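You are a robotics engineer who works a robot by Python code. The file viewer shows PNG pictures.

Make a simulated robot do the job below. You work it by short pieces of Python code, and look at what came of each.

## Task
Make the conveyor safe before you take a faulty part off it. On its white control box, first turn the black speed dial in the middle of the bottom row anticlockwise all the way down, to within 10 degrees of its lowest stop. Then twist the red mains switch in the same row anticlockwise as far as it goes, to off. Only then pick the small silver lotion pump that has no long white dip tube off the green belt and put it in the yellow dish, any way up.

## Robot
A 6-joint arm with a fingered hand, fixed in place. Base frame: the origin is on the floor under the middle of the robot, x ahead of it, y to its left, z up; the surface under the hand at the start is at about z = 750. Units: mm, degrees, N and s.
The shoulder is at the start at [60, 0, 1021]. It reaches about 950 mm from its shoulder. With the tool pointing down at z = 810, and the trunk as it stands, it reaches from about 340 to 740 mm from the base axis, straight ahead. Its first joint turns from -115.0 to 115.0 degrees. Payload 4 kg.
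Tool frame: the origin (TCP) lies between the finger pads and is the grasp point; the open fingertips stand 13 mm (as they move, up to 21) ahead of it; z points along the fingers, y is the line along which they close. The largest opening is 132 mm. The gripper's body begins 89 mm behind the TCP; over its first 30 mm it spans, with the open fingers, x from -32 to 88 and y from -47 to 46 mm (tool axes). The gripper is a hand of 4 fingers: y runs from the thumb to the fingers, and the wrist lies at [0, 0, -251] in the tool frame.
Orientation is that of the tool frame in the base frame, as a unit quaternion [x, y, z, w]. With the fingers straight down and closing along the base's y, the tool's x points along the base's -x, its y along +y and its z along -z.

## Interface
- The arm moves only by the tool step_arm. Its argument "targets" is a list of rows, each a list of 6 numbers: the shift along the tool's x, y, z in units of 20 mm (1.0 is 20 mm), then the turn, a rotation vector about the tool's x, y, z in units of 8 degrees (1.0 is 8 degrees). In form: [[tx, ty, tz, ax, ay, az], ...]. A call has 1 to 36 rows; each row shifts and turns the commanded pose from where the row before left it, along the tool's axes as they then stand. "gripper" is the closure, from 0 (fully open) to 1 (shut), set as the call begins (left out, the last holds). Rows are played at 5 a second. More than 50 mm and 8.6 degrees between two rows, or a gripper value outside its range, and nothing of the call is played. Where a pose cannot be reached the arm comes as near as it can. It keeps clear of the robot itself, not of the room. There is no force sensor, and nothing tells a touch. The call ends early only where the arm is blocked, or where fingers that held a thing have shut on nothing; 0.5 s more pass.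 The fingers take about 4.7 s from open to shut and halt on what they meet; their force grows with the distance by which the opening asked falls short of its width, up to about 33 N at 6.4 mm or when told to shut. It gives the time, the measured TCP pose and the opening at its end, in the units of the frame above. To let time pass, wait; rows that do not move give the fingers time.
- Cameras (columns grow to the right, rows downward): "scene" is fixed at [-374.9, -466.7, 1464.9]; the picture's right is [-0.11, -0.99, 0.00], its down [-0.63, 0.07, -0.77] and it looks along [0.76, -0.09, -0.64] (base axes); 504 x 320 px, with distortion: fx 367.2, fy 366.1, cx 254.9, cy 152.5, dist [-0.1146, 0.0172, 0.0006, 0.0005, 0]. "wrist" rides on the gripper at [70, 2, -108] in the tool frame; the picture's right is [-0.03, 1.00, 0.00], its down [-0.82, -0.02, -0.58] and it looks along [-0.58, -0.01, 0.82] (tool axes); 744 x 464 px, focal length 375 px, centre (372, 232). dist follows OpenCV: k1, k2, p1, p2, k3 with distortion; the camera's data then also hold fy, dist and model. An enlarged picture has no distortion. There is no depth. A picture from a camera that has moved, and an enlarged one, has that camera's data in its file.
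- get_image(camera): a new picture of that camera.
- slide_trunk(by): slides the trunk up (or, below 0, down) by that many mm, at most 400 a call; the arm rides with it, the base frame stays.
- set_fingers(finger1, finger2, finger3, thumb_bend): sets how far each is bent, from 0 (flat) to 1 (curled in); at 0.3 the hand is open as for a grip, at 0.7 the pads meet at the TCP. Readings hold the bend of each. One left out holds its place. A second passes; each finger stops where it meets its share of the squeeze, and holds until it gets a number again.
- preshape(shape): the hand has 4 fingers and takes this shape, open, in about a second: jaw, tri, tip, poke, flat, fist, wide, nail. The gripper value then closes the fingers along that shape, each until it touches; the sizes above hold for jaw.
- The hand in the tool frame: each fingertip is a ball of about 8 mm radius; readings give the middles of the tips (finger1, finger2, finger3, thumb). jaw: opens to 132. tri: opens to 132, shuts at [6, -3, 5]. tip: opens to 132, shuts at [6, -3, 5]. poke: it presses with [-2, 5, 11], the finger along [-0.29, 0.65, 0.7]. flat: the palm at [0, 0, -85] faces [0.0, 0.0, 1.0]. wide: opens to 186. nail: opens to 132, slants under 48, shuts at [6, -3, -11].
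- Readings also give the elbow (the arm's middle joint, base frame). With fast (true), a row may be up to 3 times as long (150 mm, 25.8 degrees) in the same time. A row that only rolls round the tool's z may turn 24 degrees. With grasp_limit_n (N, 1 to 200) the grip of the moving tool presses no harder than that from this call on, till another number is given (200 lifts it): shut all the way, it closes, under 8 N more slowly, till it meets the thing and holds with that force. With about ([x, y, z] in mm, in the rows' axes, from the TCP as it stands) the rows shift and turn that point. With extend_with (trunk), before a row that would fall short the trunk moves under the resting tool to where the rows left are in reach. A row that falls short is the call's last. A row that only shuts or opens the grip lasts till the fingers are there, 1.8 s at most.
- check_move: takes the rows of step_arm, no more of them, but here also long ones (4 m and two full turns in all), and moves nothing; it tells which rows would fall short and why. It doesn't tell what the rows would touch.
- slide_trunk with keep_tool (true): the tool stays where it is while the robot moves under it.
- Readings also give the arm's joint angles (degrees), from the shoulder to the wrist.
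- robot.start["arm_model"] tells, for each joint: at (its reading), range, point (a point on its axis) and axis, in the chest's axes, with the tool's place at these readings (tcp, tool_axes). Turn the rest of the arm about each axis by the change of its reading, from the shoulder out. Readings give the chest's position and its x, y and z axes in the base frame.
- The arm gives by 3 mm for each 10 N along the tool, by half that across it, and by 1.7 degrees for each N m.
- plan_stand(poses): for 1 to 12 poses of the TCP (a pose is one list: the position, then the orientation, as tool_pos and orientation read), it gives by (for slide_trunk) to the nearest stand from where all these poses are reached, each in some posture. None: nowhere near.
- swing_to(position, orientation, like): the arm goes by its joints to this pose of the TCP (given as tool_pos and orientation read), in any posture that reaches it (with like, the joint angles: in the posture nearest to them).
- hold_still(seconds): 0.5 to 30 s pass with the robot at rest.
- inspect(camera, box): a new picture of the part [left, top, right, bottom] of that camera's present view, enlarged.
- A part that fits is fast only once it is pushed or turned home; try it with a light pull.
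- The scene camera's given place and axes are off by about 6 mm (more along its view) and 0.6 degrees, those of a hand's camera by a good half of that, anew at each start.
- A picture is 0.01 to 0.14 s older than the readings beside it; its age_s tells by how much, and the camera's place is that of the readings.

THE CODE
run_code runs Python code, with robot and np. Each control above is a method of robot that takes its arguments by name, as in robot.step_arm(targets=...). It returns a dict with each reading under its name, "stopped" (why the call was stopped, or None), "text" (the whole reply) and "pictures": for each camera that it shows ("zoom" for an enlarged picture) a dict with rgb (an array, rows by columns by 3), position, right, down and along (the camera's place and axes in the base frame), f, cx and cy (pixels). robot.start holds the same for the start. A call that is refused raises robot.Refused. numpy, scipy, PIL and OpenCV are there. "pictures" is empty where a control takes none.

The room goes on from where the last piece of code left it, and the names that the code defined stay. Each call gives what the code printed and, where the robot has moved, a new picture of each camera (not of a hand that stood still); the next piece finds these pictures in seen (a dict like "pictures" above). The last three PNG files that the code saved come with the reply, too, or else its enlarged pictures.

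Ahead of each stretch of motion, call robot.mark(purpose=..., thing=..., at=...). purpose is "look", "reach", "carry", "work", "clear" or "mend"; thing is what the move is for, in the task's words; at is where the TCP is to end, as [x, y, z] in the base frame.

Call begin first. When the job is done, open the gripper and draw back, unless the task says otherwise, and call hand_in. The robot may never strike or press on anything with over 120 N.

Request:
begin()

```text
The code runs in /workdir/runs/start0.
t: 0.0
tool_pos: [364.3, -262.5, 1114.6]
orientation: [0.0, 1.0, 0.0, 0.001]
gripper_width: 131.8
shape: jaw
bend: [0.3, 0.3, 0.3, 0.3]
fingertips: [[17.1, 73.8, 5.0], [-17.4, 74.1, 4.1], [-18.7, -73.9, 4.8], [17.4, -74.1, 4.9]]
joint angles: [40.8, 9.6, 0.0, 93.8, 0.0, 76.6, -130.8]
elbow: [134.2, -67.6, 1398.3]
trunk travel left (down, up): [-728.0, 262.0]
chest position: [-0.8, -0.7, 1020.7]
chest axes: [[1.0, 0.0, 0.0], [0.0, 1.0, 0.0], [0.0, 0.0, 1.0]]
at 0 s; pictures: scene, wrist
```

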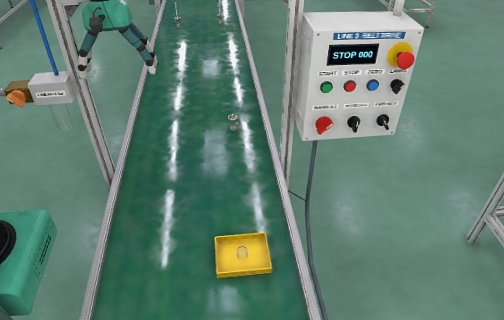

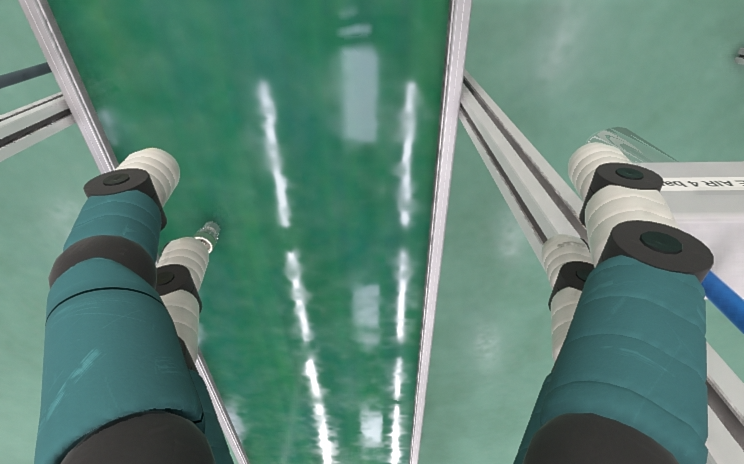

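```python
print({k:v for k,v in robot.start.items() if k not in('pictures',)})
for n,p in robot.start['pictures'].items():
    print(n,{k:v for k,v in p.items() if k!='rgb'})
r=robot.inspect(camera='scene',box=[295,5,435,145])
Z={}
Z['box']=r['pictures']['zoom']
print({k:(v if k!='rgb' else v.shape) for k,v in Z['box'].items()})
r=robot.inspect(camera='scene',box=[305,95,405,145])
Z['row']=r['pictures']['zoom']
r=robot.inspect(camera='scene',box=[205,100,265,145])
Z['pump']=r['pictures']['zoom']
```

```text
{'stopped': None, 'text': 't: 0.0\ntool_pos: [364.3, -262.5, 1114.6]\norientation: [0.0, 1.0, 0.0, 0.001]\ngripper_width: 131.8\nshape: jaw\nbend: [0.3, 0.3, 0.3, 0.3]\nfingertips: [[17.1, 73.8, 5.0], [-17.4, 74.1, 4.1], [-18.7, -73.9, 4.8], [17.4, -74.1, 4.9]]\njoint angles: [40.8, 9.6, 0.0, 93.8, 0.0, 76.6, -130.8]\nelbow: [134.2, -67.6, 1398.3]\ntrunk travel left (down, up): [-728.0, 262.0]\nchest position: [-0.8, -0.7, 1020.7]\nchest axes: [[1.0, 0.0, 0.0], [0.0, 1.0, 0.0], [0.0, 0.0, 1.0]]', 't': 0.0, 'tool_pos': [364.3, -262.5, 1114.6], 'orientation': [0.0, 1.0, 0.0, 0.001], 'gripper_width': 131.8, 'shape': 'jaw', 'bend': [0.3, 0.3, 0.3, 0.3], 'fingertips': [[17.1, 73.8, 5.0], [-17.4, 74.1, 4.1], [-18.7, -73.9, 4.8], [17.4, -74.1, 4.9]], 'joint angles': [40.8, 9.6, 0.0, 93.8, 0.0, 76.6, -130.8], 'elbow': [134.2, -67.6, 1398.3], 'trunk travel left (down, up)': [-728.0, 262.0], 'chest position': [-0.8, -0.7, 1020.7], 'chest axes': [[1.0, 0.0, 0.0], [0.0, 1.0, 0.0], [0.0, 0.0, 1.0]], 'arm_model': {'at': [40.82, 9.64, 0.0, 93.79, 0.0, 76.56, -130.83], 'range': [[-112.0, 112.0], [-18.0, 155.0], [0.0, 0.0], [2.0, 147.0], [-164.0, 164.0], [-115.0, 115.0], [-172.0, 172.0]], 'point': [[60.0, 0.0, -100.0], [60.0, 0.0, 0.0], [74.8, -12.8, 115.3], [137.2, -66.7, 378.1], [214.5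, -133.4, 392.0], [364.7, -263.2, 344.6], [364.7, -263.2, 274.6]], 'axis': [[0.0, 0.0, -1.0], [0.6537, 0.7567, 0.0], [0.0, 0.0, 0.0], [0.6537, 0.7567, 0.0], [0.736, -0.6358, -0.2323], [0.6537, 0.7567, 0.0], [0.0, 0.0, -1.0]], 'slides': [False, False, False, False, False, False, False], 'tcp': [364.7, -263.2, 93.3], 'tool_axes': [[-1.0, -0.0002, 0.0], [-0.0002, 1.0, 0.0], [0.0, 0.0, -1.0]]}}
scene {'position': array([-374.9, -466.7, 1464.9]), 'right': array([-0.1116, -0.9938,  0.    ]), 'down': array([-0.6346,  0.0712, -0.7696]), 'along': array([ 0.7648, -0.0859, -0.6385]), 'f': 367.2, 'cx': 254.9, 'cy': 152.5, 'fy': 366.1, 'dist': array([-0.1146,  0.0172,  0.0006,  0.0005,  0.    ]), 'model': 'radial', 'age_s': 0.046}
wrist {'position': array([ 294.7, -262. , 1221.4]), 'right': array([2.510e-02, 9.997e-01, 7.000e-04]), 'down': array([ 0.8177, -0.021 ,  0.5751]), 'along': array([ 0.575 , -0.0138, -0.8181]), 'f': 375.1, 'cx': 372.0, 'cy': 232.0, 'age_s': 0.023}
{'position': array([-374.9, -466.7, 1464.9]), 'right': array([-0.1116, -0.9938,  0.    ]), 'down': array([-0.6346,  0.0712, -0.7696]), 'along': array([ 0.7648, -0.0859, -0.6385]), 'f': 791.9, 'cx': 4.8, 'cy': 335.1, 'age_s': 0.046, 'rgb': (319, 504, 3)}
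at 0 s; pictures: 002_zoom.png, 003_zoom.png, 004_zoom.png
```

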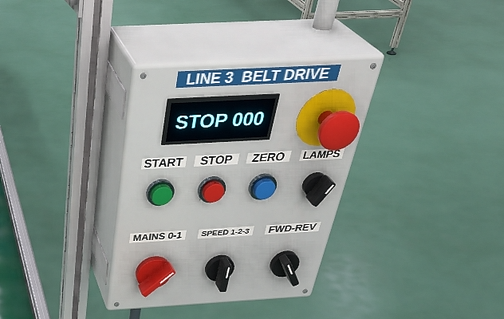

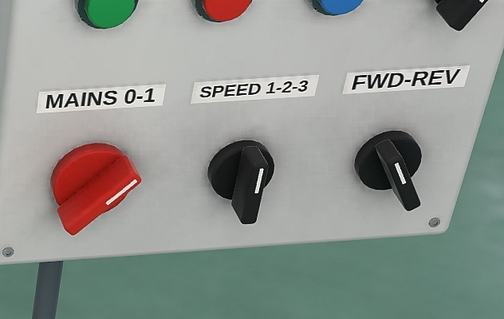

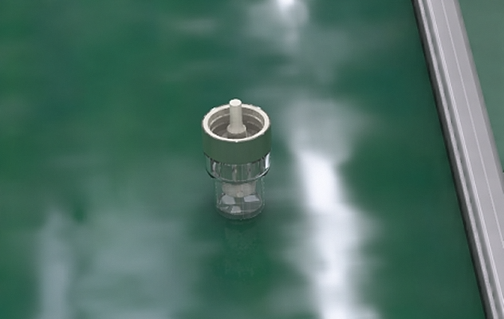

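```python
from PIL import Image
def zoom(cam,box,name=None,save=False):
    r=robot.inspect(camera=cam,box=box)
    p=r['pictures']['zoom']
    if name: Z[name]=p
    return p
zoom('scene',[150,0,270,70],'far')
zoom('scene',[200,220,290,285],'dish')
zoom('wrist',[170,200,250,260],'wp')
for k in ['row','pump','far','dish','wp']:
    print(k,{k:(v if k!='rgb' else v.shape) for k,v in Z[k].items() if k in('f','cx','cy','rgb','position','along')})
```

```text
row {'position': array([-374.9, -466.7, 1464.9]), 'along': array([ 0.7648, -0.0859, -0.6385]), 'f': 1791.4, 'cx': -244.8, 'cy': 321.6, 'rgb': (319, 504, 3)}
pump {'position': array([-374.9, -466.7, 1464.9]), 'along': array([ 0.7648, -0.0859, -0.6385]), 'f': 2577.7, 'cx': 392.5, 'cy': 371.6, 'rgb': (319, 504, 3)}
far {'position': array([-374.9, -466.7, 1464.9]), 'along': array([ 0.7648, -0.0859, -0.6385]), 'f': 1496.0, 'cx': 441.2, 'cy': 650.6, 'rgb': (319, 504, 3)}
dish {'position': array([-374.9, -466.7, 1464.9]), 'along': array([ 0.7648, -0.0859, -0.6385]), 'f': 1742.1, 'cx': 300.1, 'cy': -322.6, 'rgb': (319, 504, 3)}
wp {'position': array([ 294.7, -262. , 1221.4]), 'along': array([ 0.575 , -0.0138, -0.8181]), 'f': 2900.9, 'cx': 1624.8, 'cy': 247.5, 'rgb': (464, 744, 3)}
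at 0 s; pictures: 005_zoom.png, 006_zoom.png, 007_zoom.png
```

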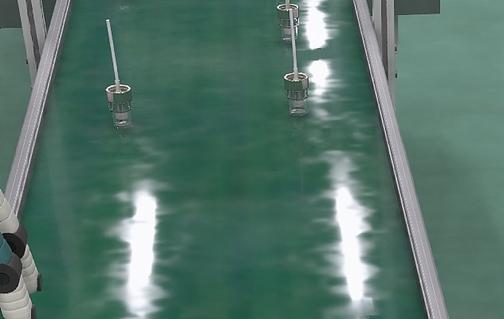

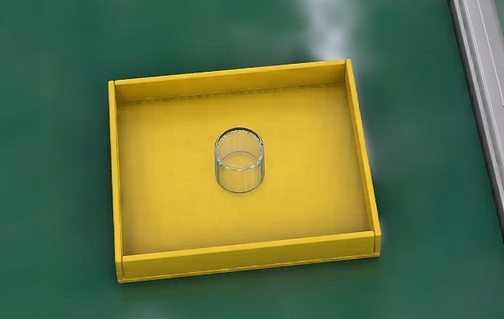

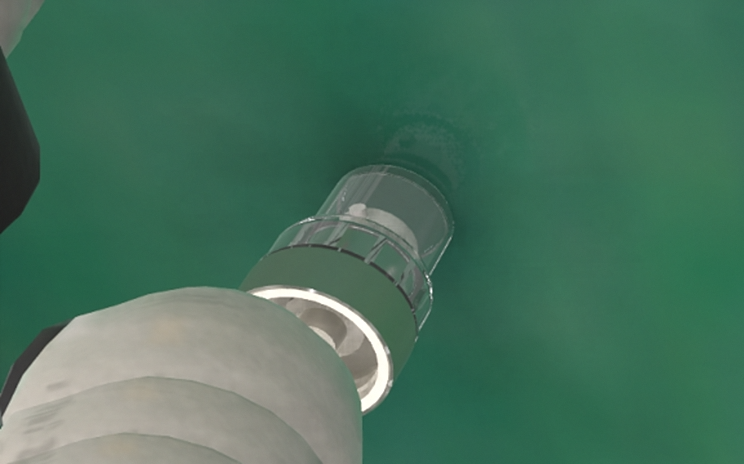

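```python
import cv2
from scipy.spatial.transform import Rotation as Rot
np.set_printoptions(precision=3,suppress=True)
def ray(p,u,v):
    if 'dist' in p and p.get('dist') is not None:
        K=np.array([[p['f'],0,p['cx']],[0,p.get('fy',p['f']),p['cy']],[0,0,1]])
        x,y=cv2.undistortPoints(np.array([[[u,v]]],float),K,np.array(p['dist']))[0,0]
    else:
        x=(u-p['cx'])/p['f'];y=(v-p['cy'])/p['f']
    d=np.array(p['along'])+x*np.array(p['right'])+y*np.array(p['down'])
    return np.array(p['position'],float),d/np.linalg.norm(d)
def tri(*rs):
    A=np.zeros((3,3));b=np.zeros(3)
    for o,d in rs:
        M=np.eye(3)-np.outer(d,d);A+=M;b+=M@o
    X=np.linalg.solve(A,b)
    return X,[round(float(np.linalg.norm(np.cross(X-o,d))),1) for o,d in rs]
def onz(p,u,v,z):
    o,d=ray(p,u,v);return o+d*(z-o[2])/d[2]
def onplane(p,u,v,P,n):
    o,d=ray(p,u,v);return o+d*((P-o)@n)/(d@n)
def proj(p,X):
    d=np.array(X,float)-p['position']
    x=d@p['right']/(d@p['along']);y=d@p['down']/(d@p['along'])
    if p.get('dist') is not None:
        k1,k2,p1,p2,k3=p['dist'];r2=x*x+y*y;s=1+k1*r2+k2*r2*r2
        x,y=x*s+2*p1*x*y+p2*(r2+2*x*x),y*s+p1*(r2+2*y*y)+2*p2*x*y
    return np.array([p['cx']+p['f']*x,p['cy']+p.get('fy',p['f'])*y])
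print('pump base',tri(ray(Z['pump'],240,205),ray(Z['wp'],395,215)))
print('pump top ring',tri(ray(Z['pump'],236,122),ray(Z['wp'],312,355)))
S=robot.start['pictures']['scene'];W0=robot.start['pictures']['wrist']
for uv in [(118,282),(380,256)]: print('dish bottom',onz(Z['dish'],*uv,750))
for uv in [(109,82),(350,60),(116,262),(381,234)]: print('dish top',onz(Z['dish'],*uv,775))
print('cap',onz(Z['dish'],240,172,753))
zoom('scene',[270,0,440,107],'boxtop')
zoom('scene',[270,60,440,167],'boxbot')
zoom('scene',[240,120,400,230],'post')
Image.fromarray(S['rgb']).resize((1512,960),Image.LANCZOS).save('s.png')
Image.fromarray(np.vstack([Z['boxtop']['rgb'],Z['boxbot']['rgb']])).resize((1008,1276),Image.LANCZOS).save('b.png')
Image.fromarray(Z['post']['rgb']).resize((1008,638),Image.LANCZOS).save('p.png')
```

```text
pump base (array([ 605.793, -506.391,  756.333]), [2.3, 2.3])
pump top ring (array([ 605.224, -505.763,  802.78 ]), [1.5, 1.5])
dish bottom [  64.201 -432.998  750.   ]
dish bottom [  63.995 -552.919  750.   ]
dish top [ 156.647 -433.227  775.   ]
dish top [ 156.701 -551.049  775.   ]
dish top [  58.724 -433.608  775.   ]
dish top [  59.503 -551.965  775.   ]
cap [ 113.946 -492.784  753.   ]
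at 0 s; pictures: s.png, b.png, p.png
```

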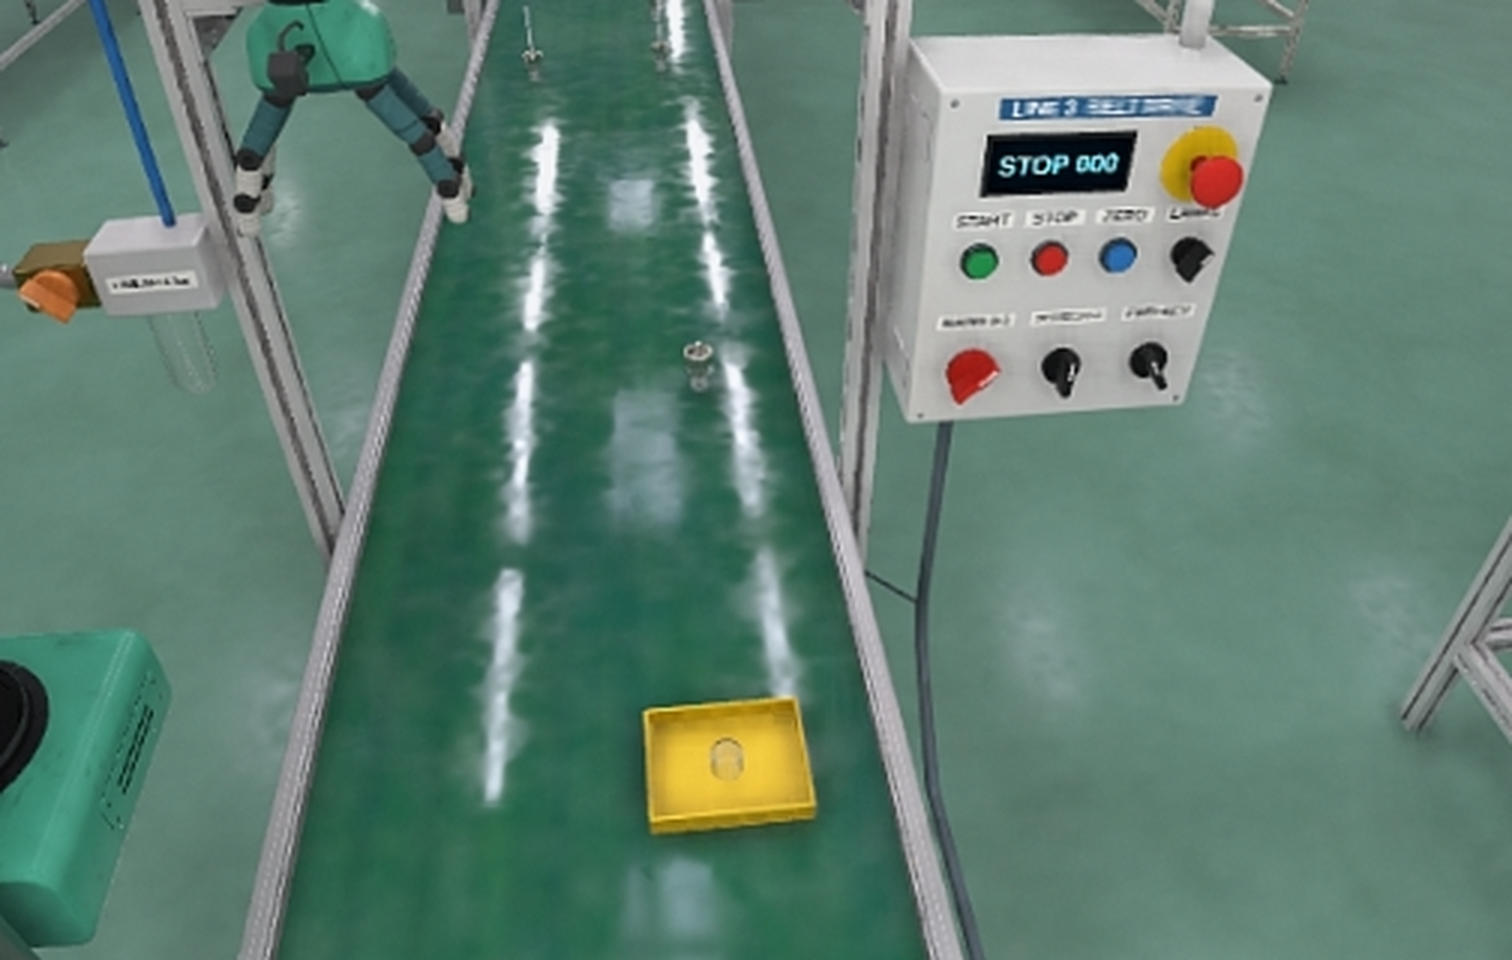

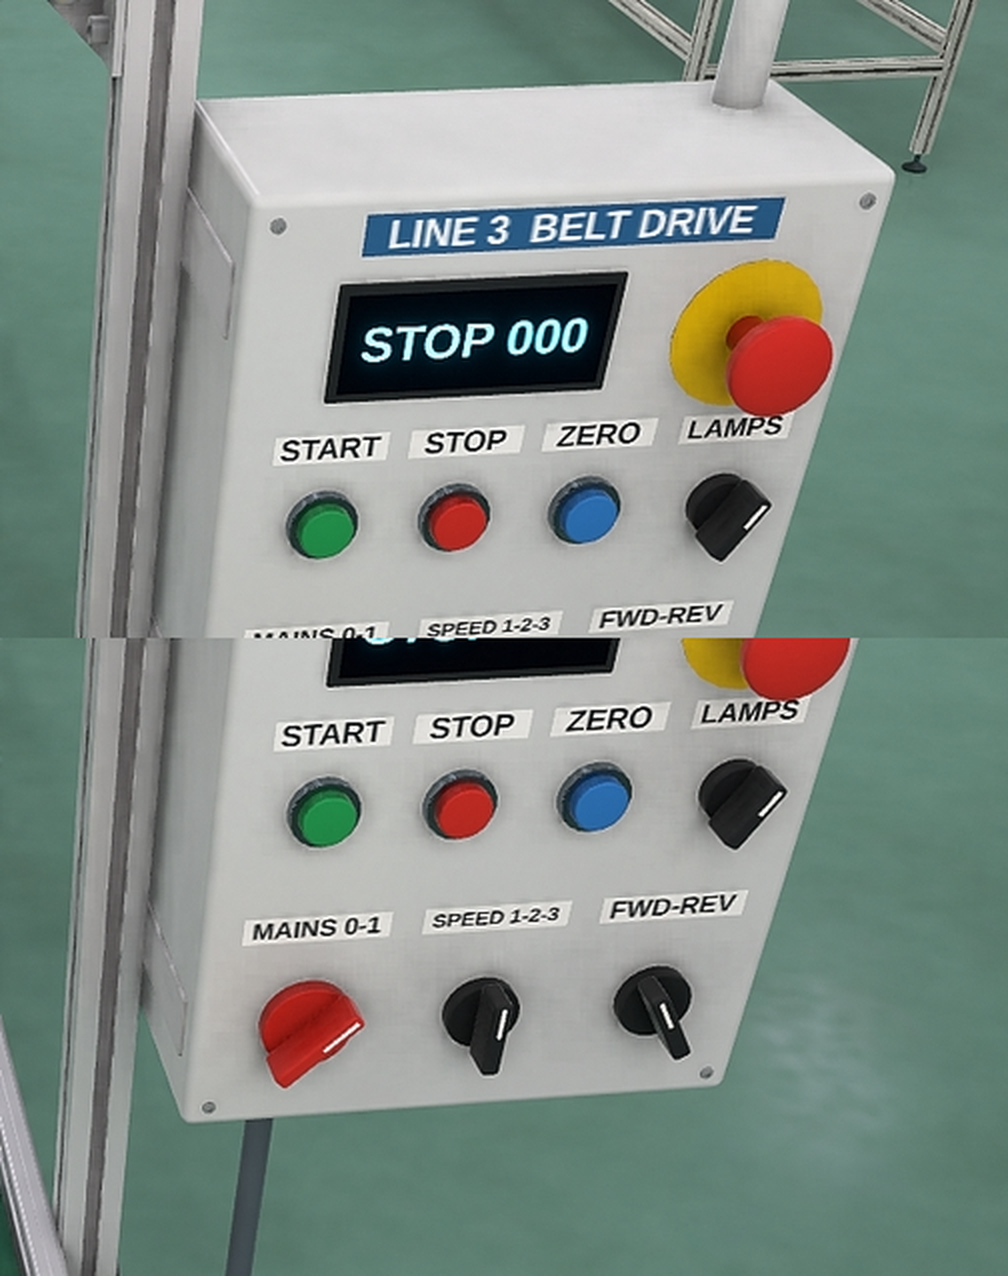

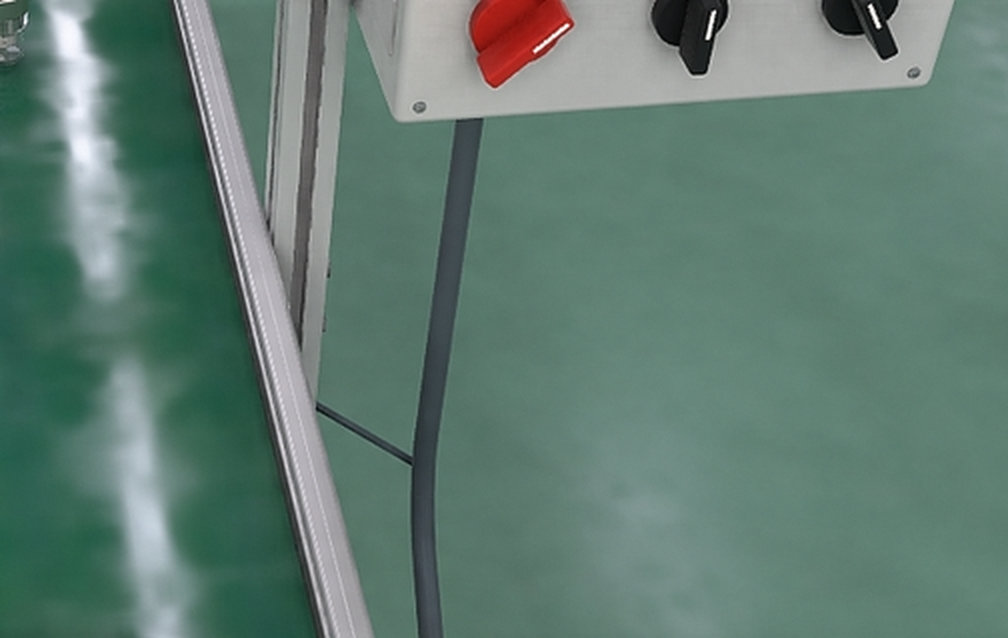

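```python
rs=[ray(Z['boxtop'],278/2,226/2),ray(Z['boxtop'],867/2,201/2),ray(Z['boxbot'],208/2,(1107-638)/2),ray(Z['boxbot'],706/2,(1072-638)/2)]
d=[r[1] for r in rs]
def un(v): return v/np.linalg.norm(v)
h=un(np.cross(np.cross(d[0],d[1]),np.cross(d[2],d[3])));v=un(np.cross(np.cross(d[0],d[2]),np.cross(d[1],d[3])))
print(h,v,h@v,np.cross(h,v))
def vert(r1,r2):
    (o1,d1),(o2,d2)=r1,r2
    t=np.linalg.solve(np.array([d1[:2],-d2[:2]]).T,(o2-o1)[:2]);return o1+t[0]*d1,o2+t[1]*d2
print('cable',vert(ray(Z['post'],468/2,125/2),ray(W0,5,79)))
print('cable',vert(ray(Z['post'],432/2,400/2),ray(W0,45,68)))
print('post',vert(ray(Z['post'],310/2,100/2),ray(W0,5,135)))
for x in (300,350,400,450):
    P=[o+dd*(x-o[0])/dd[0] for o,dd in rs]
    print(x,np.round(P).tolist())
    print('  knobs',[np.round(onplane(Z['row'],u,v,np.array([x,0,0]),np.array([1,0,0]))).tolist() for u,v in[(88,177),(240,169),(386,159)]])
zoom('wrist',[0,40,200,165],'wpost')
```

```text
[-0.008  1.     0.005] [-0.005  0.005 -1.   ] -0.00017183502339755552 [-1.    -0.008  0.005]
cable (array([ 395.699, -719.874,  845.914]), array([ 395.699, -719.874,  730.925]))
cable (array([ 397.11 , -720.695,  655.296]), array([ 397.11 , -720.695,  661.121]))
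post (array([ 427.401, -648.172,  843.243]), array([ 427.401, -648.172,  842.657]))
300 [[300.0, -667.0, 1191.0], [300.0, -883.0, 1191.0], [300.0, -666.0, 934.0], [300.0, -882.0, 935.0]]
  knobs [[300.0, -701.0, 976.0], [300.0, -776.0, 975.0], [300.0, -848.0, 975.0]]
350 [[350.0, -682.0, 1171.0], [350.0, -913.0, 1171.0], [350.0, -681.0, 895.0], [350.0, -913.0, 895.0]]
  knobs [[350.0, -719.0, 940.0], [350.0, -798.0, 938.0], [350.0, -876.0, 939.0]]
400 [[400.0, -697.0, 1151.0], [400.0, -944.0, 1150.0], [400.0, -696.0, 856.0], [400.0, -944.0, 856.0]]
  knobs [[400.0, -736.0, 903.0], [400.0, -821.0, 902.0], [400.0, -904.0, 902.0]]
450 [[450.0, -711.0, 1130.0], [450.0, -975.0, 1130.0], [450.0, -710.0, 816.0], [450.0, -974.0, 817.0]]
  knobs [[450.0, -753.0, 867.0], [450.0, -844.0, 866.0], [450.0, -933.0, 866.0]]
at 0 s; pictures: 011_zoom.png
```

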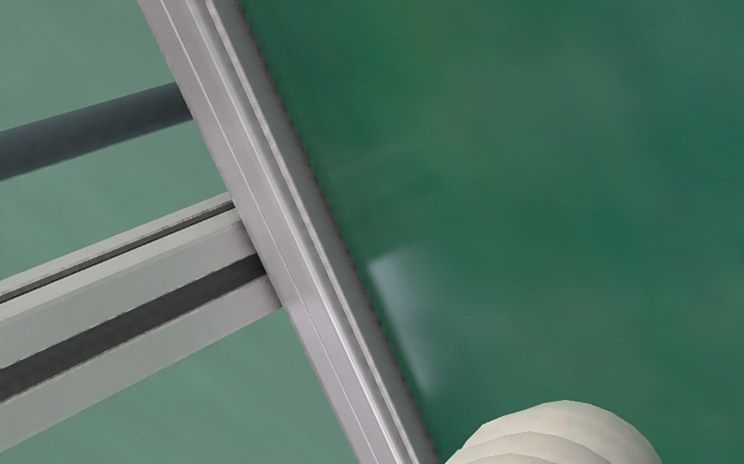

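```python
a=zoom('scene',[340,112,370,136],'k_speed');b=zoom('scene',[309,113,339,138],'k_main');c=zoom('scene',[370,110,398,134],'k_fwd')
for n,p in zip('abc',(a,b,c)):
    print(p['f'],p['cx'],p['cy'])
    Image.fromarray(p['rgb']).resize((1512,957),Image.LANCZOS).save(n+'.png')
```

```text
4784.4 -1065.1 536.4
4609.8 -620.1 501.7
4748.4 -1443.8 562.4
at 0 s; pictures: a.png, b.png, c.png
```

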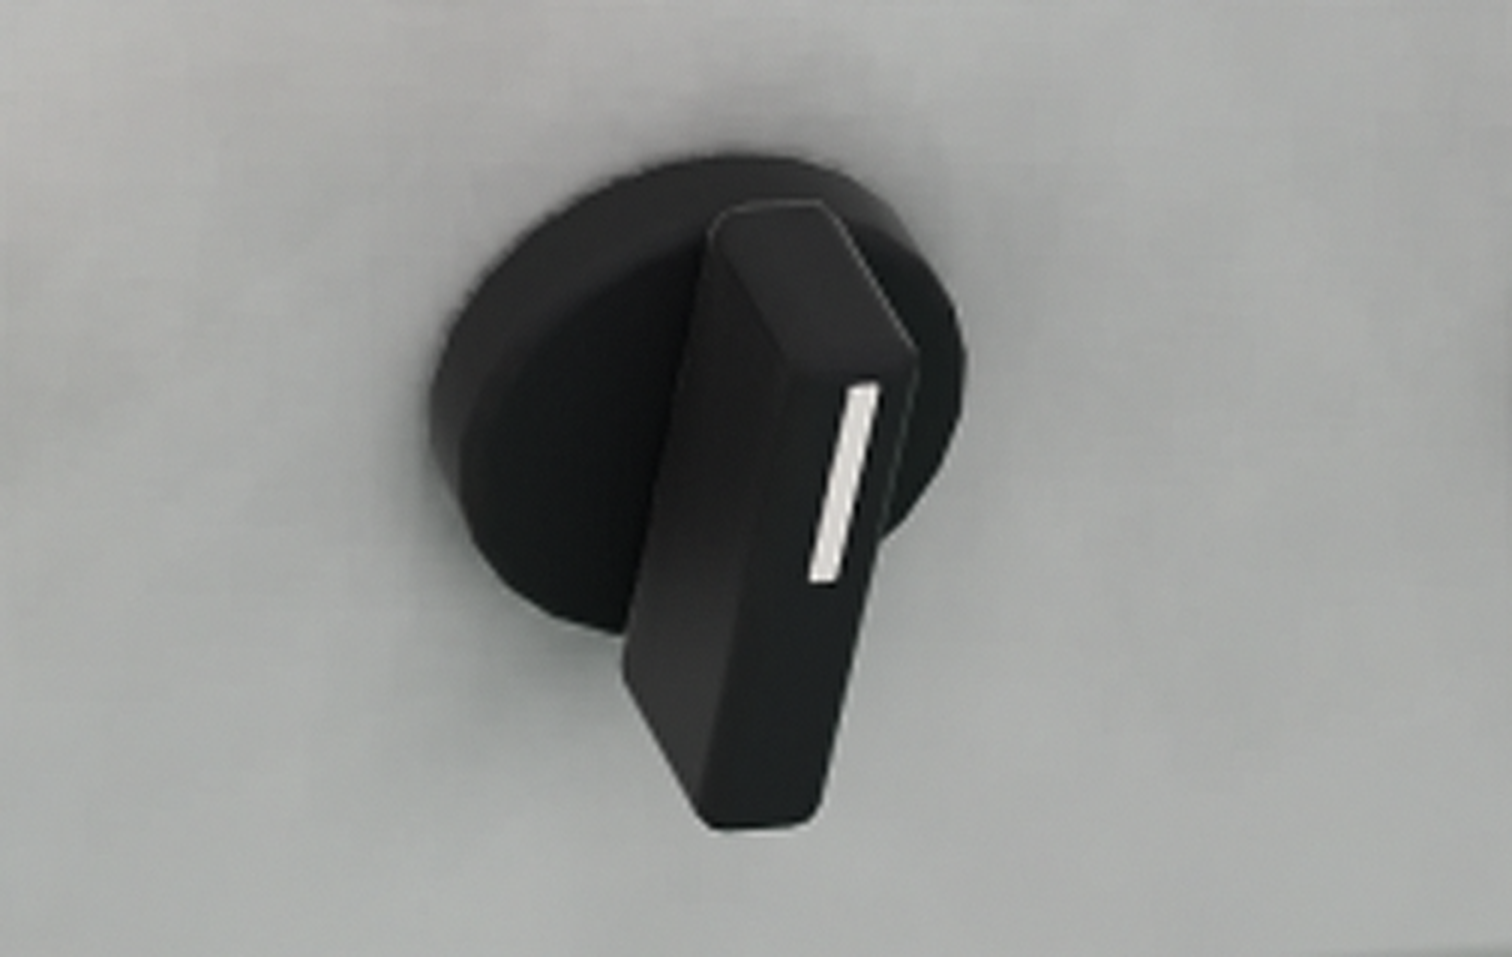

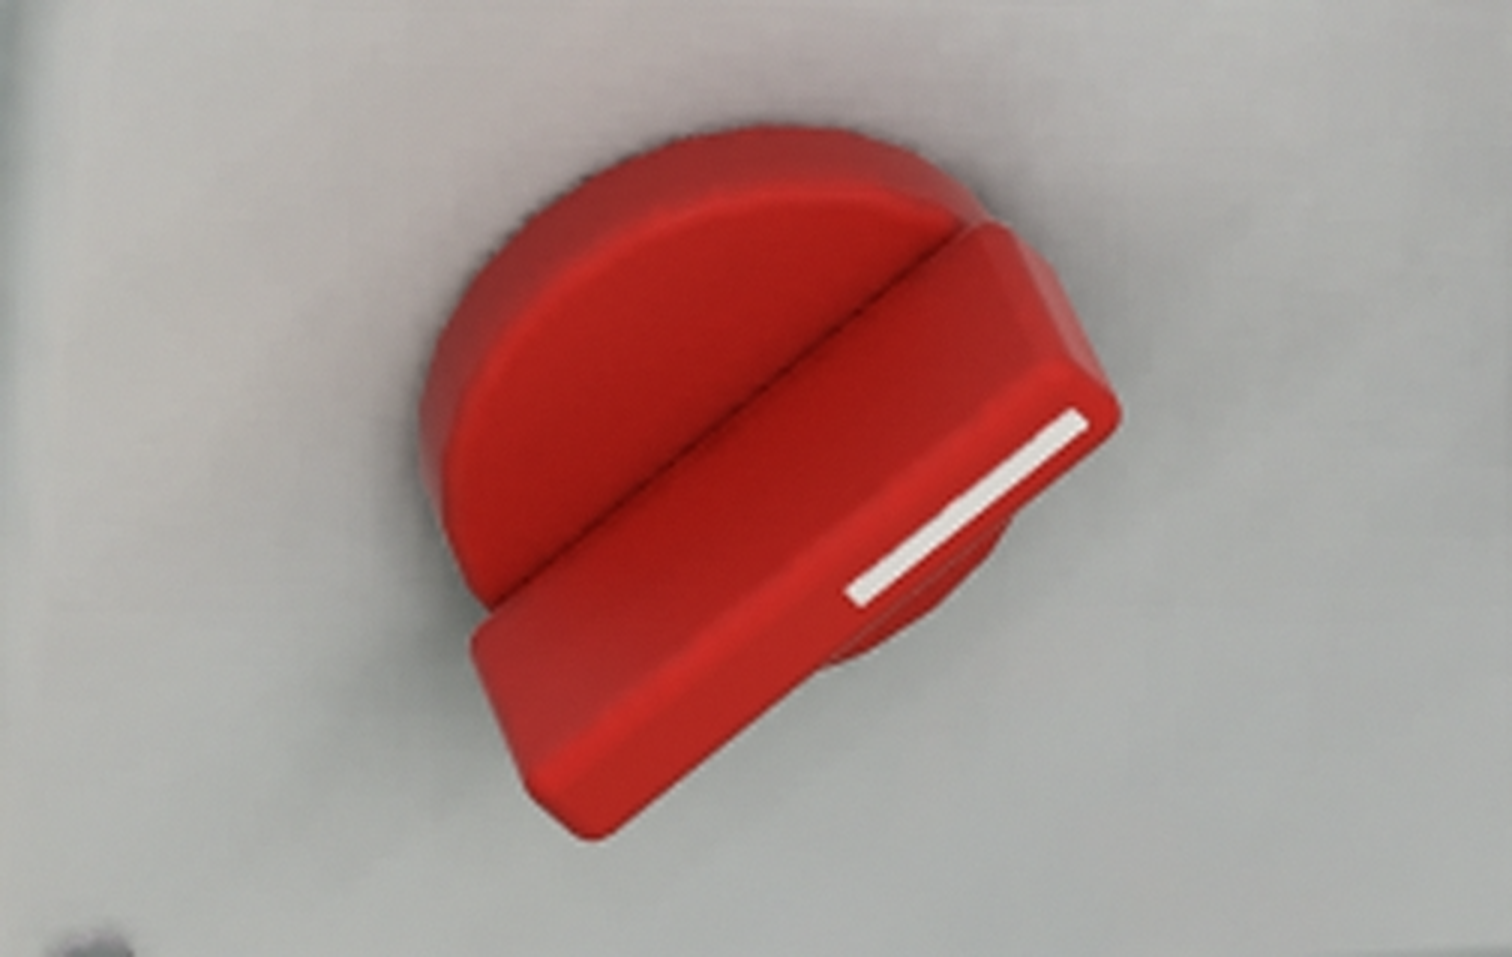

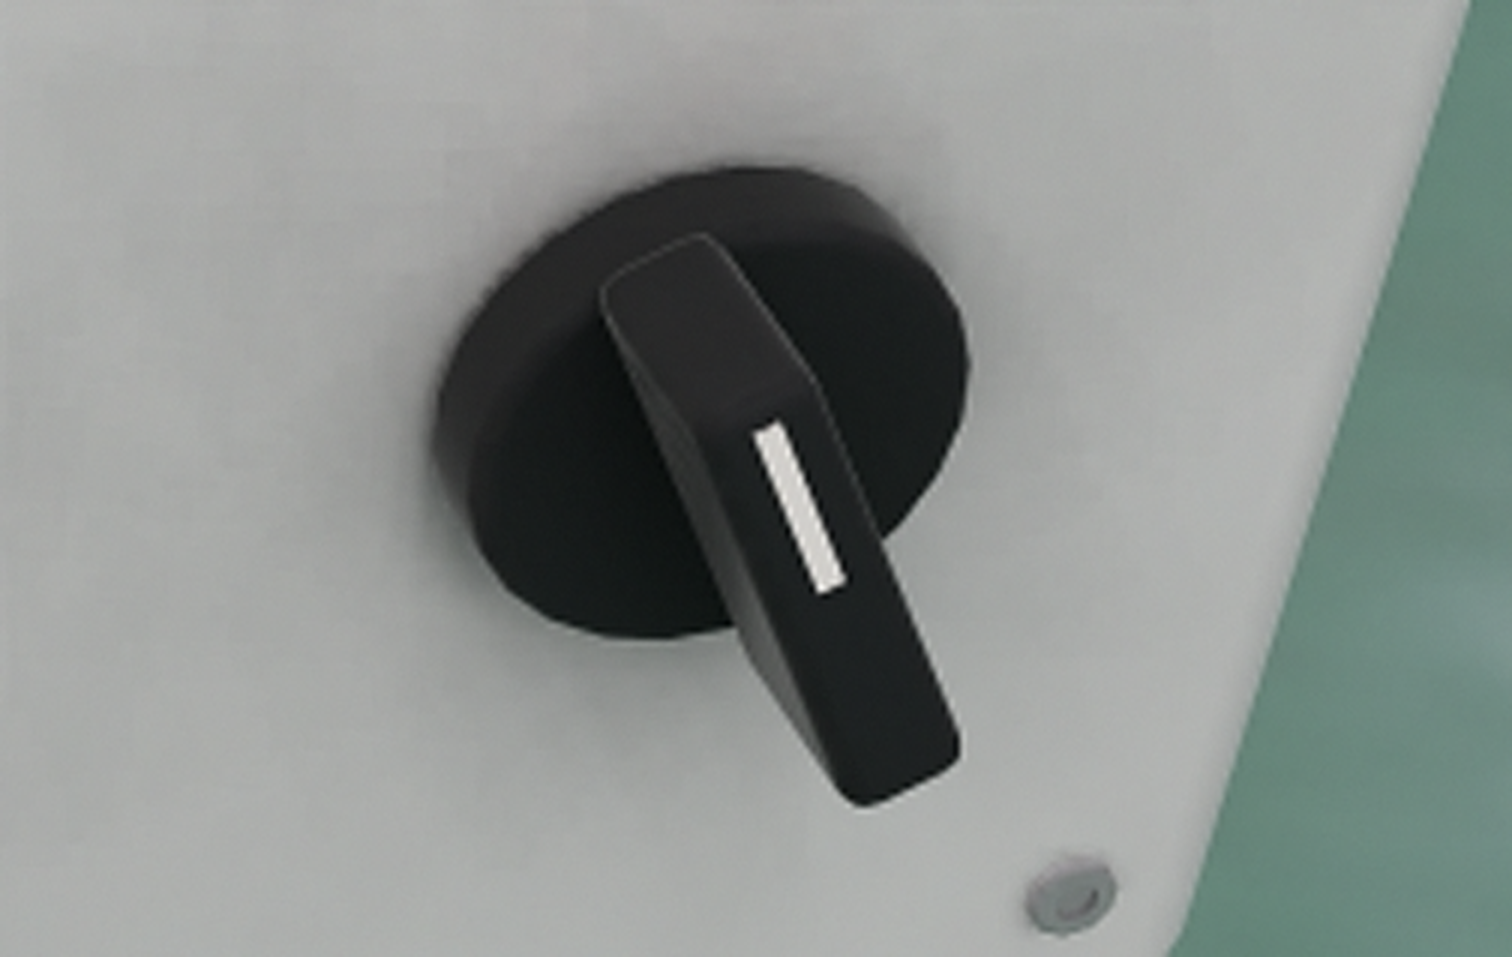

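```python
ex=np.array([1.,0,0])
def onx(p,u,v,x,s=1): return onplane(p,(u+.5)/s-.5,(v+.5)/s-.5,np.array([x,0,0]),ex)
def ang(p0,p1): d=p1-p0; return np.degrees(np.arctan2(-d[1],d[2]))  # clockwise from up
for nm,p,m0,m1,ends,wid,base in [('speed',a,(823,581),(865,384),[(760,830),(855,358)],[(750,590),(868,590)],[(770,200)]),('main',b,(853,598),(1081,415),[(560,815),(1095,385)],[(800,570),(860,635)],[(1020,250)]),('fwd',c,(832,588),(767,426),[(912,785),(762,400)],[(770,590),(885,540)],[(655,255)])]:
    x=322
    print(nm,'angle',ang(onx(p,*m0,x,3),onx(p,*m1,x,3)))
    E=[onx(p,*e,x,3) for e in ends];print(' len',np.linalg.norm(E[0]-E[1]),'centre',(E[0]+E[1])/2)
    Wd=[onx(p,*e,x,3) for e in wid];print(' wid',np.linalg.norm(Wd[0]-Wd[1]))
    print(' blade base',tri((E[1],ex),ray(p,base[0][0]/3,base[0][1]/3)))
print(onx(a,700,378,347,3),onx(a,430,420,347,3),onx(a,735,155,347,3))
def Rtool(zdir,ydir):
    z=un(np.array(zdir,float));y=np.array(ydir,float);y=un(y-z*(y@z));return np.column_stack([np.cross(y,z),y,z])
def quat(R): return Rot.from_matrix(R).as_quat().tolist()
for nm,P in (('speed',[327,-797,941]),('main',[327,-718,941])):
  for th in (0,5,10,15,20,25,30,35):
    t=np.radians(th);R=Rtool([np.cos(t),-np.sin(t),0],[0,-1,0])
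    r=robot.plan_stand(poses=[P+quat(R)])
    print(nm,th,r['text'])
```

```text
speed angle -0.29665653685594084
 len 36.17617556859011 centre [ 322.    -796.101  941.945]
 wid 7.723867741592088
 blade base (array([ 338.971, -795.977,  960.123]), [0.2, 0.2])
main angle 44.69938995166327
 len 44.32180082652438 centre [ 322.    -718.453  942.467]
 wid 7.216864852870682
 blade base (array([ 337.507, -733.794,  958.097]), [0.3, 0.3])
fwd angle -29.5338412754448
 len 35.642284987293856 centre [ 322.    -874.123  942.529]
 wid 7.521927692039455
 blade base (array([ 338.548, -865.29 ,  957.973]), [0.2, 0.2])
[ 347.    -797.593  941.151] [ 347.    -780.202  939.252] [ 347.    -796.811  958.248]
speed 0 by: None
speed 5 by: None
speed 10 by: None
speed 15 by: None
speed 20 by: None
speed 25 by: None
speed 30 by: None
speed 35 by: -100.0
main 0 by: None
main 5 by: None
main 10 by: None
main 15 by: 0.0
main 20 by: 0.0
main 25 by: 0.0
main 30 by: 0.0
main 35 by: 0.0
at 0 s; pictures: scene, wrist
```

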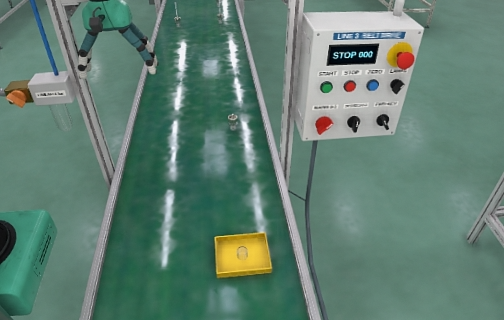

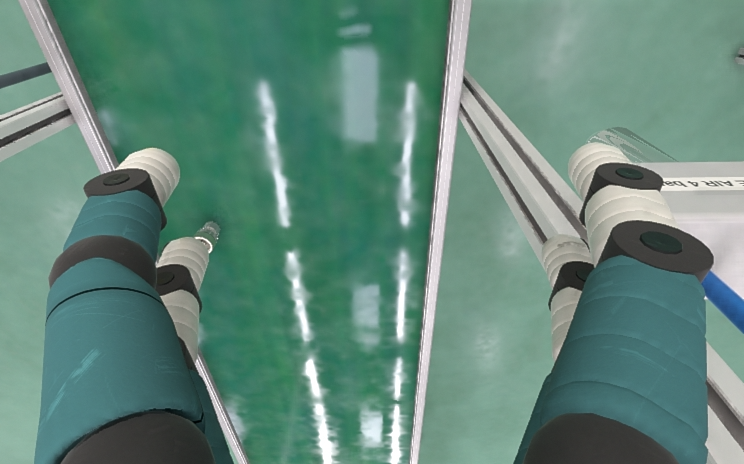

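```python
from scipy.optimize import least_squares
AM=robot.start['arm_model']
at=np.array(AM['at']);PT=np.array(AM['point']);AX=np.array(AM['axis']);RG=np.array(AM['range'])
def fk(q,chest=np.array([0,0,1021.]),pts=False):
    R=np.eye(3);t=np.zeros(3);out=[]
    for i in range(7):
        out.append(R@PT[i]+t+chest)
        if i==2: continue
        Ri=Rot.from_rotvec(un(AX[i])*np.radians(q[i]-at[i])).as_matrix()
        t=t+R@(PT[i]-Ri@PT[i]);R=R@Ri
    P=R@np.array(AM['tcp'])+t+chest;Rt=R@np.array(AM['tool_axes']).T
    return (P,Rt,out) if pts else (P,Rt)
idx=[0,1,3,4,5,6]
def ik(P,R,q0,cz=1021.):
    ch=np.array([0,0,cz])
    def f(x):
        q=np.zeros(7);q[idx]=x;p,r=fk(q,ch)
        return np.r_[p-P,200*Rot.from_matrix(r@R.T).as_rotvec()]
    s=least_squares(f,np.array(q0,float)[idx]);q=np.zeros(7);q[idx]=s.x
    return q,np.linalg.norm(s.fun)
print('left post',vert(ray(S,270/3,350/3),ray(W0,530,185)))
print('bracket R',onx(Z['boxtop'],110,75,447,2),onx(Z['boxtop'],50,0,447,2))
print('bracket L',onx(S,205,55,447,3),'top of view',onx(S,200,0,447),onx(S,200,0,400))
for th in (28,35):
  t=np.radians(th)
  for yd in (-1,1):
    R=Rtool([np.cos(t),-np.sin(t),0],[0,yd,0])
    for q0 in ([85,70,0,50,90,60,0],[85,70,0,50,-90,60,0]):
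        print(th,yd,*ik(np.array([322,-797,925.]),R,q0))
zoom('scene',[40,0,170,60]);zoom('scene',[200,0,330,60]);zoom('scene',[0,0,140,140])
```

```text
left post (array([ 462.813, -119.355,  930.767]), array([ 462.813, -119.355,  911.748]))
bracket R [ 447.    -633.955 1197.088] [ 447.    -608.422 1226.558]
bracket L [ 447.    -145.494 1202.501] top of view [ 447.    -438.607 1222.776] [ 400.    -440.214 1236.622]
28 -1 [ 86.62   85.349   0.     29.115 104.176  61.704 -28.053] 4.139448426180572e-13
28 -1 [  86.62    85.349    0.      29.115 -255.824   61.704  -28.053] 3.0966485072702435e-13
28 1 [ 86.62   85.349   0.     29.115 104.176  61.704 151.947] 6.4695869069858e-10
28 1 [ 86.621  85.344   0.     29.141 -75.814 -61.724 -28.074] 4.4400489592530157e-13
35 -1 [ 85.087  77.635   0.     47.658 115.795  58.415 -42.701] 5.020104610020828e-10
35 -1 [  85.087   77.635    0.      47.658 -244.205   58.415  -42.701] 3.216581948002203e-13
35 1 [ 85.087  77.635   0.     47.658 115.795  58.415 137.299] 2.806885470486438e-13
35 1 [ 85.086  77.633   0.     47.677 -64.196 -58.436 -42.718] 9.378356725246203e-13
at 0 s; pictures: 032_zoom.png, 033_zoom.png, 034_zoom.png
```

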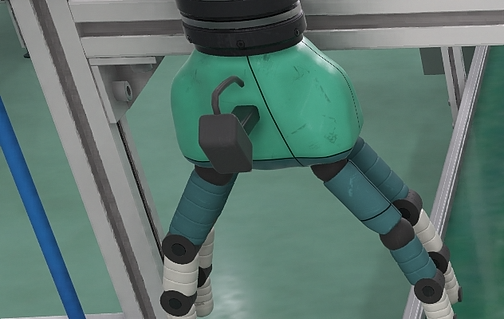

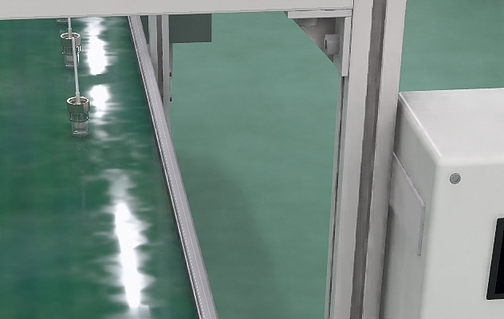

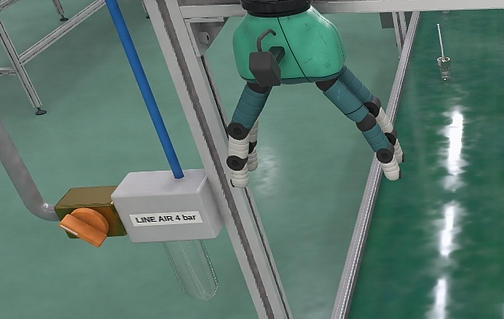

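```python
class St: pass
C=St();C.P=np.array(robot.start['tool_pos'],float);C.R=np.array(AM['tool_axes']).T.copy();C.R=Rot.from_matrix(C.R).as_matrix();C.q=at.copy();C.last=robot.start
def mkrows(poses):
    P,R=C.P,C.R;rows=[]
    for p,r in poses:
        rows.append(np.r_[R.T@(p-P)/20,np.degrees(Rot.from_matrix(R.T@r).as_rotvec())/8].tolist());P,R=p,r
    return rows
def stats(rows):
    r=np.array(rows);return len(r),round(np.linalg.norm(r[:,:3],axis=1).max()*20,1),round(np.linalg.norm(r[:,3:],axis=1).max()*8,1)
def check(poses):
    rows=mkrows(poses);print(stats(rows));r=robot.check_move(targets=rows);print(r['text']);return r
def play(poses,**k):
    rows=mkrows(poses);r=robot.step_arm(targets=rows,**k)
    C.P,C.R=poses[-1][0].copy(),poses[-1][1].copy();C.last=r;C.q=np.array(r['joint angles'])
    Rm=Rot.from_quat(r['orientation']).as_matrix()
    print(r['text']);print('stopped',r['stopped'],'err',np.array(r['tool_pos'])-C.P,np.degrees(Rot.from_matrix(Rm@C.R.T).as_rotvec()))
    return r
def ease(n,a=0.18):
    t=(np.arange(n)+.5)/n;v=np.minimum(1,np.minimum(t,1-t)/a);return np.cumsum(v)/v.sum()
def orth(R): return Rot.from_matrix(R).as_matrix()
def line(P0,R0,P1,R1,ss):
    w=Rot.from_matrix(R0.T@R1).as_rotvec()
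    return [(P0+(P1-P0)*s,R0@Rot.from_rotvec(w*s).as_matrix()) for s in ss]
FX=347.;KS=np.array([FX,-797,941.5]);KM=np.array([FX,-718.5,942])
def push_pose(phi,th=40,h=20.5,r=13,gap=0,tip=np.array([18,-23,5.]),roll=None):
    f=np.radians(phi);a_=np.array([0,np.sin(f),np.cos(f)]);n_=np.array([0,np.cos(f),-np.sin(f)])
    B=KS-ex*h-r*a_+(11.75+gap)*n_
    t=np.radians(th);R=Rtool([np.cos(t),-np.sin(t),0],[0,-1,0])@Rot.from_rotvec([0,0,-np.radians(phi if roll is None else roll)]).as_matrix()
    return B-R@tip,R
P1,R1=push_pose(0,gap=5);Ppre=P1-70*R1[:,2];print(P1,Ppre)
q1,e=ik(Ppre,R1,[85,70,0,50,110,60,-40]);print(q1,e)
path=[]
for s in ease(28):
    q=C.q+(q1-C.q)*s;p,r,pts=fk(q,pts=True);path.append((p,orth(r)))
    print(np.round(p),np.round(r[:,2],2),'wrist',np.round(pts[5]),'cam',np.round(p+r@[88,0,-108]))
check(path)
print(np.degrees(np.linalg.norm(Rot.from_matrix(C.R.T@R1).as_rotvec())))
pl=line(C.P,C.R,Ppre,R1,ease(24));q=C.q
for p,r in pl:
    q,e=ik(p,r,q);print(np.round(p),np.round(q),np.round(p-251*r[:,2]))
check(pl)
```

```text
[ 307.886 -794.655  910.5  ] [ 254.263 -749.66   910.5  ]
[ 89.832  68.824   0.     73.964 123.91   67.036 -59.873] 9.216717180104784e-13
[ 366. -263. 1113.] [ 0.    0.01 -1.  ] wrist [ 365. -265. 1364.] cam [ 278. -263. 1221.]
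[ 370. -264. 1109.] [ 0.02  0.03 -1.  ] wrist [ 365. -272. 1360.] cam [ 280. -263. 1216.]
[ 376. -264. 1103.] [ 0.04  0.07 -1.  ] wrist [ 366. -283. 1353.] cam [ 285. -263. 1207.]
[ 386. -266. 1095.] [ 0.08  0.13 -0.99] wrist [ 366. -298. 1343.] cam [ 291. -264. 1197.]
[ 398. -270. 1085.] [ 0.13  0.19 -0.97] wrist [ 366. -318. 1330.] cam [ 300. -265. 1184.]
[ 411. -276. 1076.] [ 0.19  0.25 -0.95] wrist [ 363. -340. 1314.] cam [ 311. -267. 1172.]
[ 424. -284. 1067.] [ 0.26  0.31 -0.92] wrist [ 359. -361. 1298.] cam [ 322. -271. 1161.]
[ 437. -295. 1060.] [ 0.33  0.35 -0.88] wrist [ 353. -383. 1281.] cam [ 333. -277. 1151.]
[ 448. -308. 1054.] [ 0.41  0.38 -0.83] wrist [ 346. -404. 1263.] cam [ 344. -286. 1143.]
[ 459. -324. 1049.] [ 0.48  0.4  -0.78] wrist [ 338. -424. 1245.] cam [ 354. -296. 1137.]
[ 468. -343. 1044.] [ 0.56  0.4  -0.73] wrist [ 327. -444. 1226.] cam [ 364. -310. 1131.]
[ 475. -364. 1039.] [ 0.63  0.39 -0.67] wrist [ 316. -463. 1207.] cam [ 373. -326. 1126.]
[ 480. -387. 1034.] [ 0.7   0.37 -0.61] wrist [ 303. -480. 1187.] cam [ 379. -346. 1121.]
[ 482. -413. 1030.] [ 0.77  0.33 -0.54] wrist [ 288. -497. 1167.] cam [ 383. -368. 1117.]
[ 481. -441. 1025.] [ 0.83  0.29 -0.48] wrist [ 273. -513. 1146.] cam [ 385. -392. 1113.]
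[ 477. -471. 1019.] [ 0.88  0.23 -0.42] wrist [ 256. -527. 1125.] cam [ 383. -419. 1108.]
[ 470. -501. 1013.] [ 0.92  0.16 -0.36] wrist [ 238. -540. 1103.] cam [ 378. -447. 1103.]
[ 459. -533. 1006.] [ 0.95  0.07 -0.3 ] wrist [ 220. -552. 1081.] cam [ 369. -477. 1097.]
[ 444. -566.  998.] [ 0.97 -0.01 -0.24] wrist [ 200. -562. 1059.] cam [ 356. -508. 1089.]
[ 425. -598.  989.] [ 0.98 -0.11 -0.19] wrist [ 180. -571. 1037.] cam [ 339. -538. 1081.]
[ 402. -629.  978.] [ 0.97 -0.21 -0.14] wrist [ 159. -578. 1014.] cam [ 317. -569. 1070.]
[ 376. -660.  966.] [ 0.95 -0.31 -0.1 ] wrist [ 138. -583.  991.] cam [ 292. -598. 1058.]
[ 345. -689.  952.] [ 0.91 -0.41 -0.06] wrist [ 116. -587.  968.] cam [ 262. -625. 1043.]
[ 315. -713.  938.] [ 0.87 -0.49 -0.04] wrist [  97. -589.  947.] cam [ 232. -647. 1029.]
[ 289. -730.  927.] [ 0.83 -0.56 -0.02] wrist [  81. -589.  931.] cam [ 206. -663. 1016.]
[ 270. -741.  918.] [ 0.79 -0.61 -0.01] wrist [  70. -589.  920.] cam [ 187. -673. 1007.]
[ 258. -748.  912.] [ 0.77 -0.63 -0.  ] wrist [  64. -588.  913.] cam [ 176. -678. 1001.]
[ 254. -750.  910.] [ 0.77 -0.64 -0.  ] wrist [  62. -588.  910.] cam [ 172. -680.  999.]
(28, np.float64(44.2), np.float64(9.4))
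every row is in reach
fingertips at the last pose, as now bent (base frame): [[211.0, -810.0, 928.0], [211.0, -810.0, 892.0], [306.0, -697.0, 892.0], [306.0, -697.0, 928.0]]
152.00126223035798
[ 364. -265. 1113.] [  41.   10.    0.   94.   -1.   76. -131.] [ 365. -263. 1364.]
[ 362. -274. 1110.] [  41.   10.    0.   94.   -3.   75. -133.] [ 365. -263. 1361.]
[ 358. -288. 1104.] [  41.   10.    0.   95.   -6.   72. -135.] [ 366. -264. 1354.]
[ 354. -308. 1095.] [  41.   10.    0.   97.  -10.   68. -137.] [ 366. -265. 1342.]
[ 348. -333. 1085.] [  41.   11.    0.  100.  -16.   62. -140.] [ 363. -265. 1326.]
[ 343. -358. 1075.] [  42.   11.    0.  103.  -22.   56. -142.] [ 358. -267. 1308.]
[ 337. -382. 1064.] [  43.   11.    0.  107.  -29.   49. -142.] [ 351. -269. 1288.]
[ 332. -407. 1054.] [  44.   12.    0.  110.  -38.   42. -141.] [ 341. -273. 1266.]
[ 326. -432. 1044.] [  46.   13.    0.  114.  -49.   35. -136.] [ 329. -278. 1242.]
[ 320. -457. 1033.] [  48.   15.    0.  117.  -66.   29. -127.] [ 315. -285. 1216.]
[ 315. -481. 1023.] [  51.   17.    0.  120.  -90.   25. -111.] [ 299. -295. 1190.]
[ 309. -506. 1013.] [  54.   19.    0.  123. -118.   25.  -91.] [ 281. -307. 1162.]
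[ 304. -531. 1002.] [  58.   23.    0.  124. -142.   29.  -75.] [ 261. -322. 1134.]
[ 298. -556.  992.] [  62.   27.    0.  125. -160.   35.  -66.] [ 240. -340. 1106.]
[ 293. -580.  981.] [  66.   31.    0.  124. -173.   43.  -62.] [ 218. -361. 1078.]
[ 287. -605.  971.] [  71.   36.    0.  122. -184.   49.  -61.] [ 195. -385. 1050.]
[ 281. -630.  961.] [  75.   41.    0.  118. -194.   55.  -62.] [ 172. -413. 1023.]
[ 276. -654.  950.] [  79.   46.    0.  112. -203.   59.  -63.] [ 148. -443.  997.]
[ 270. -679.  940.] [  82.   52.    0.  105. -212.   63.  -64.] [ 125. -477.  972.]
[ 265. -704.  930.] [  85.   57.    0.   96. -220.   65.  -64.] [ 102. -514.  949.]
[ 260. -724.  921.] [  88.   62.    0.   88. -227.   66.  -63.] [  84. -545.  931.]
[ 257. -738.  915.] [  89.   66.    0.   80. -232.   67.  -61.] [  72. -569.  919.]
[ 255. -747.  912.] [  90.   68.    0.   76. -235.   67.  -60.] [  64. -583.  913.]
[ 254. -750.  910.] [  90.   69.    0.   74. -236.   67.  -60.] [  62. -588.  910.]
(24, np.float64(27.4), np.float64(7.7))
would fall short: row 15, 16, 17, 18, 19, 20, 21, 22, 23 (row 15: joint 4 at its end (1 is at the shoulder); short by 18.0 mm and 5.0 degrees; another posture of the arm reaches the last pose; with extend_with the robot looks for a place from which the rows are in reach)
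fingertips at the last pose, as now bent (base frame): [[211.0, -810.0, 928.0], [211.0, -810.0, 892.0], [306.0, -697.0, 892.0], [306.0, -697.0, 928.0]]
at 0 s; pictures: scene, wrist
```

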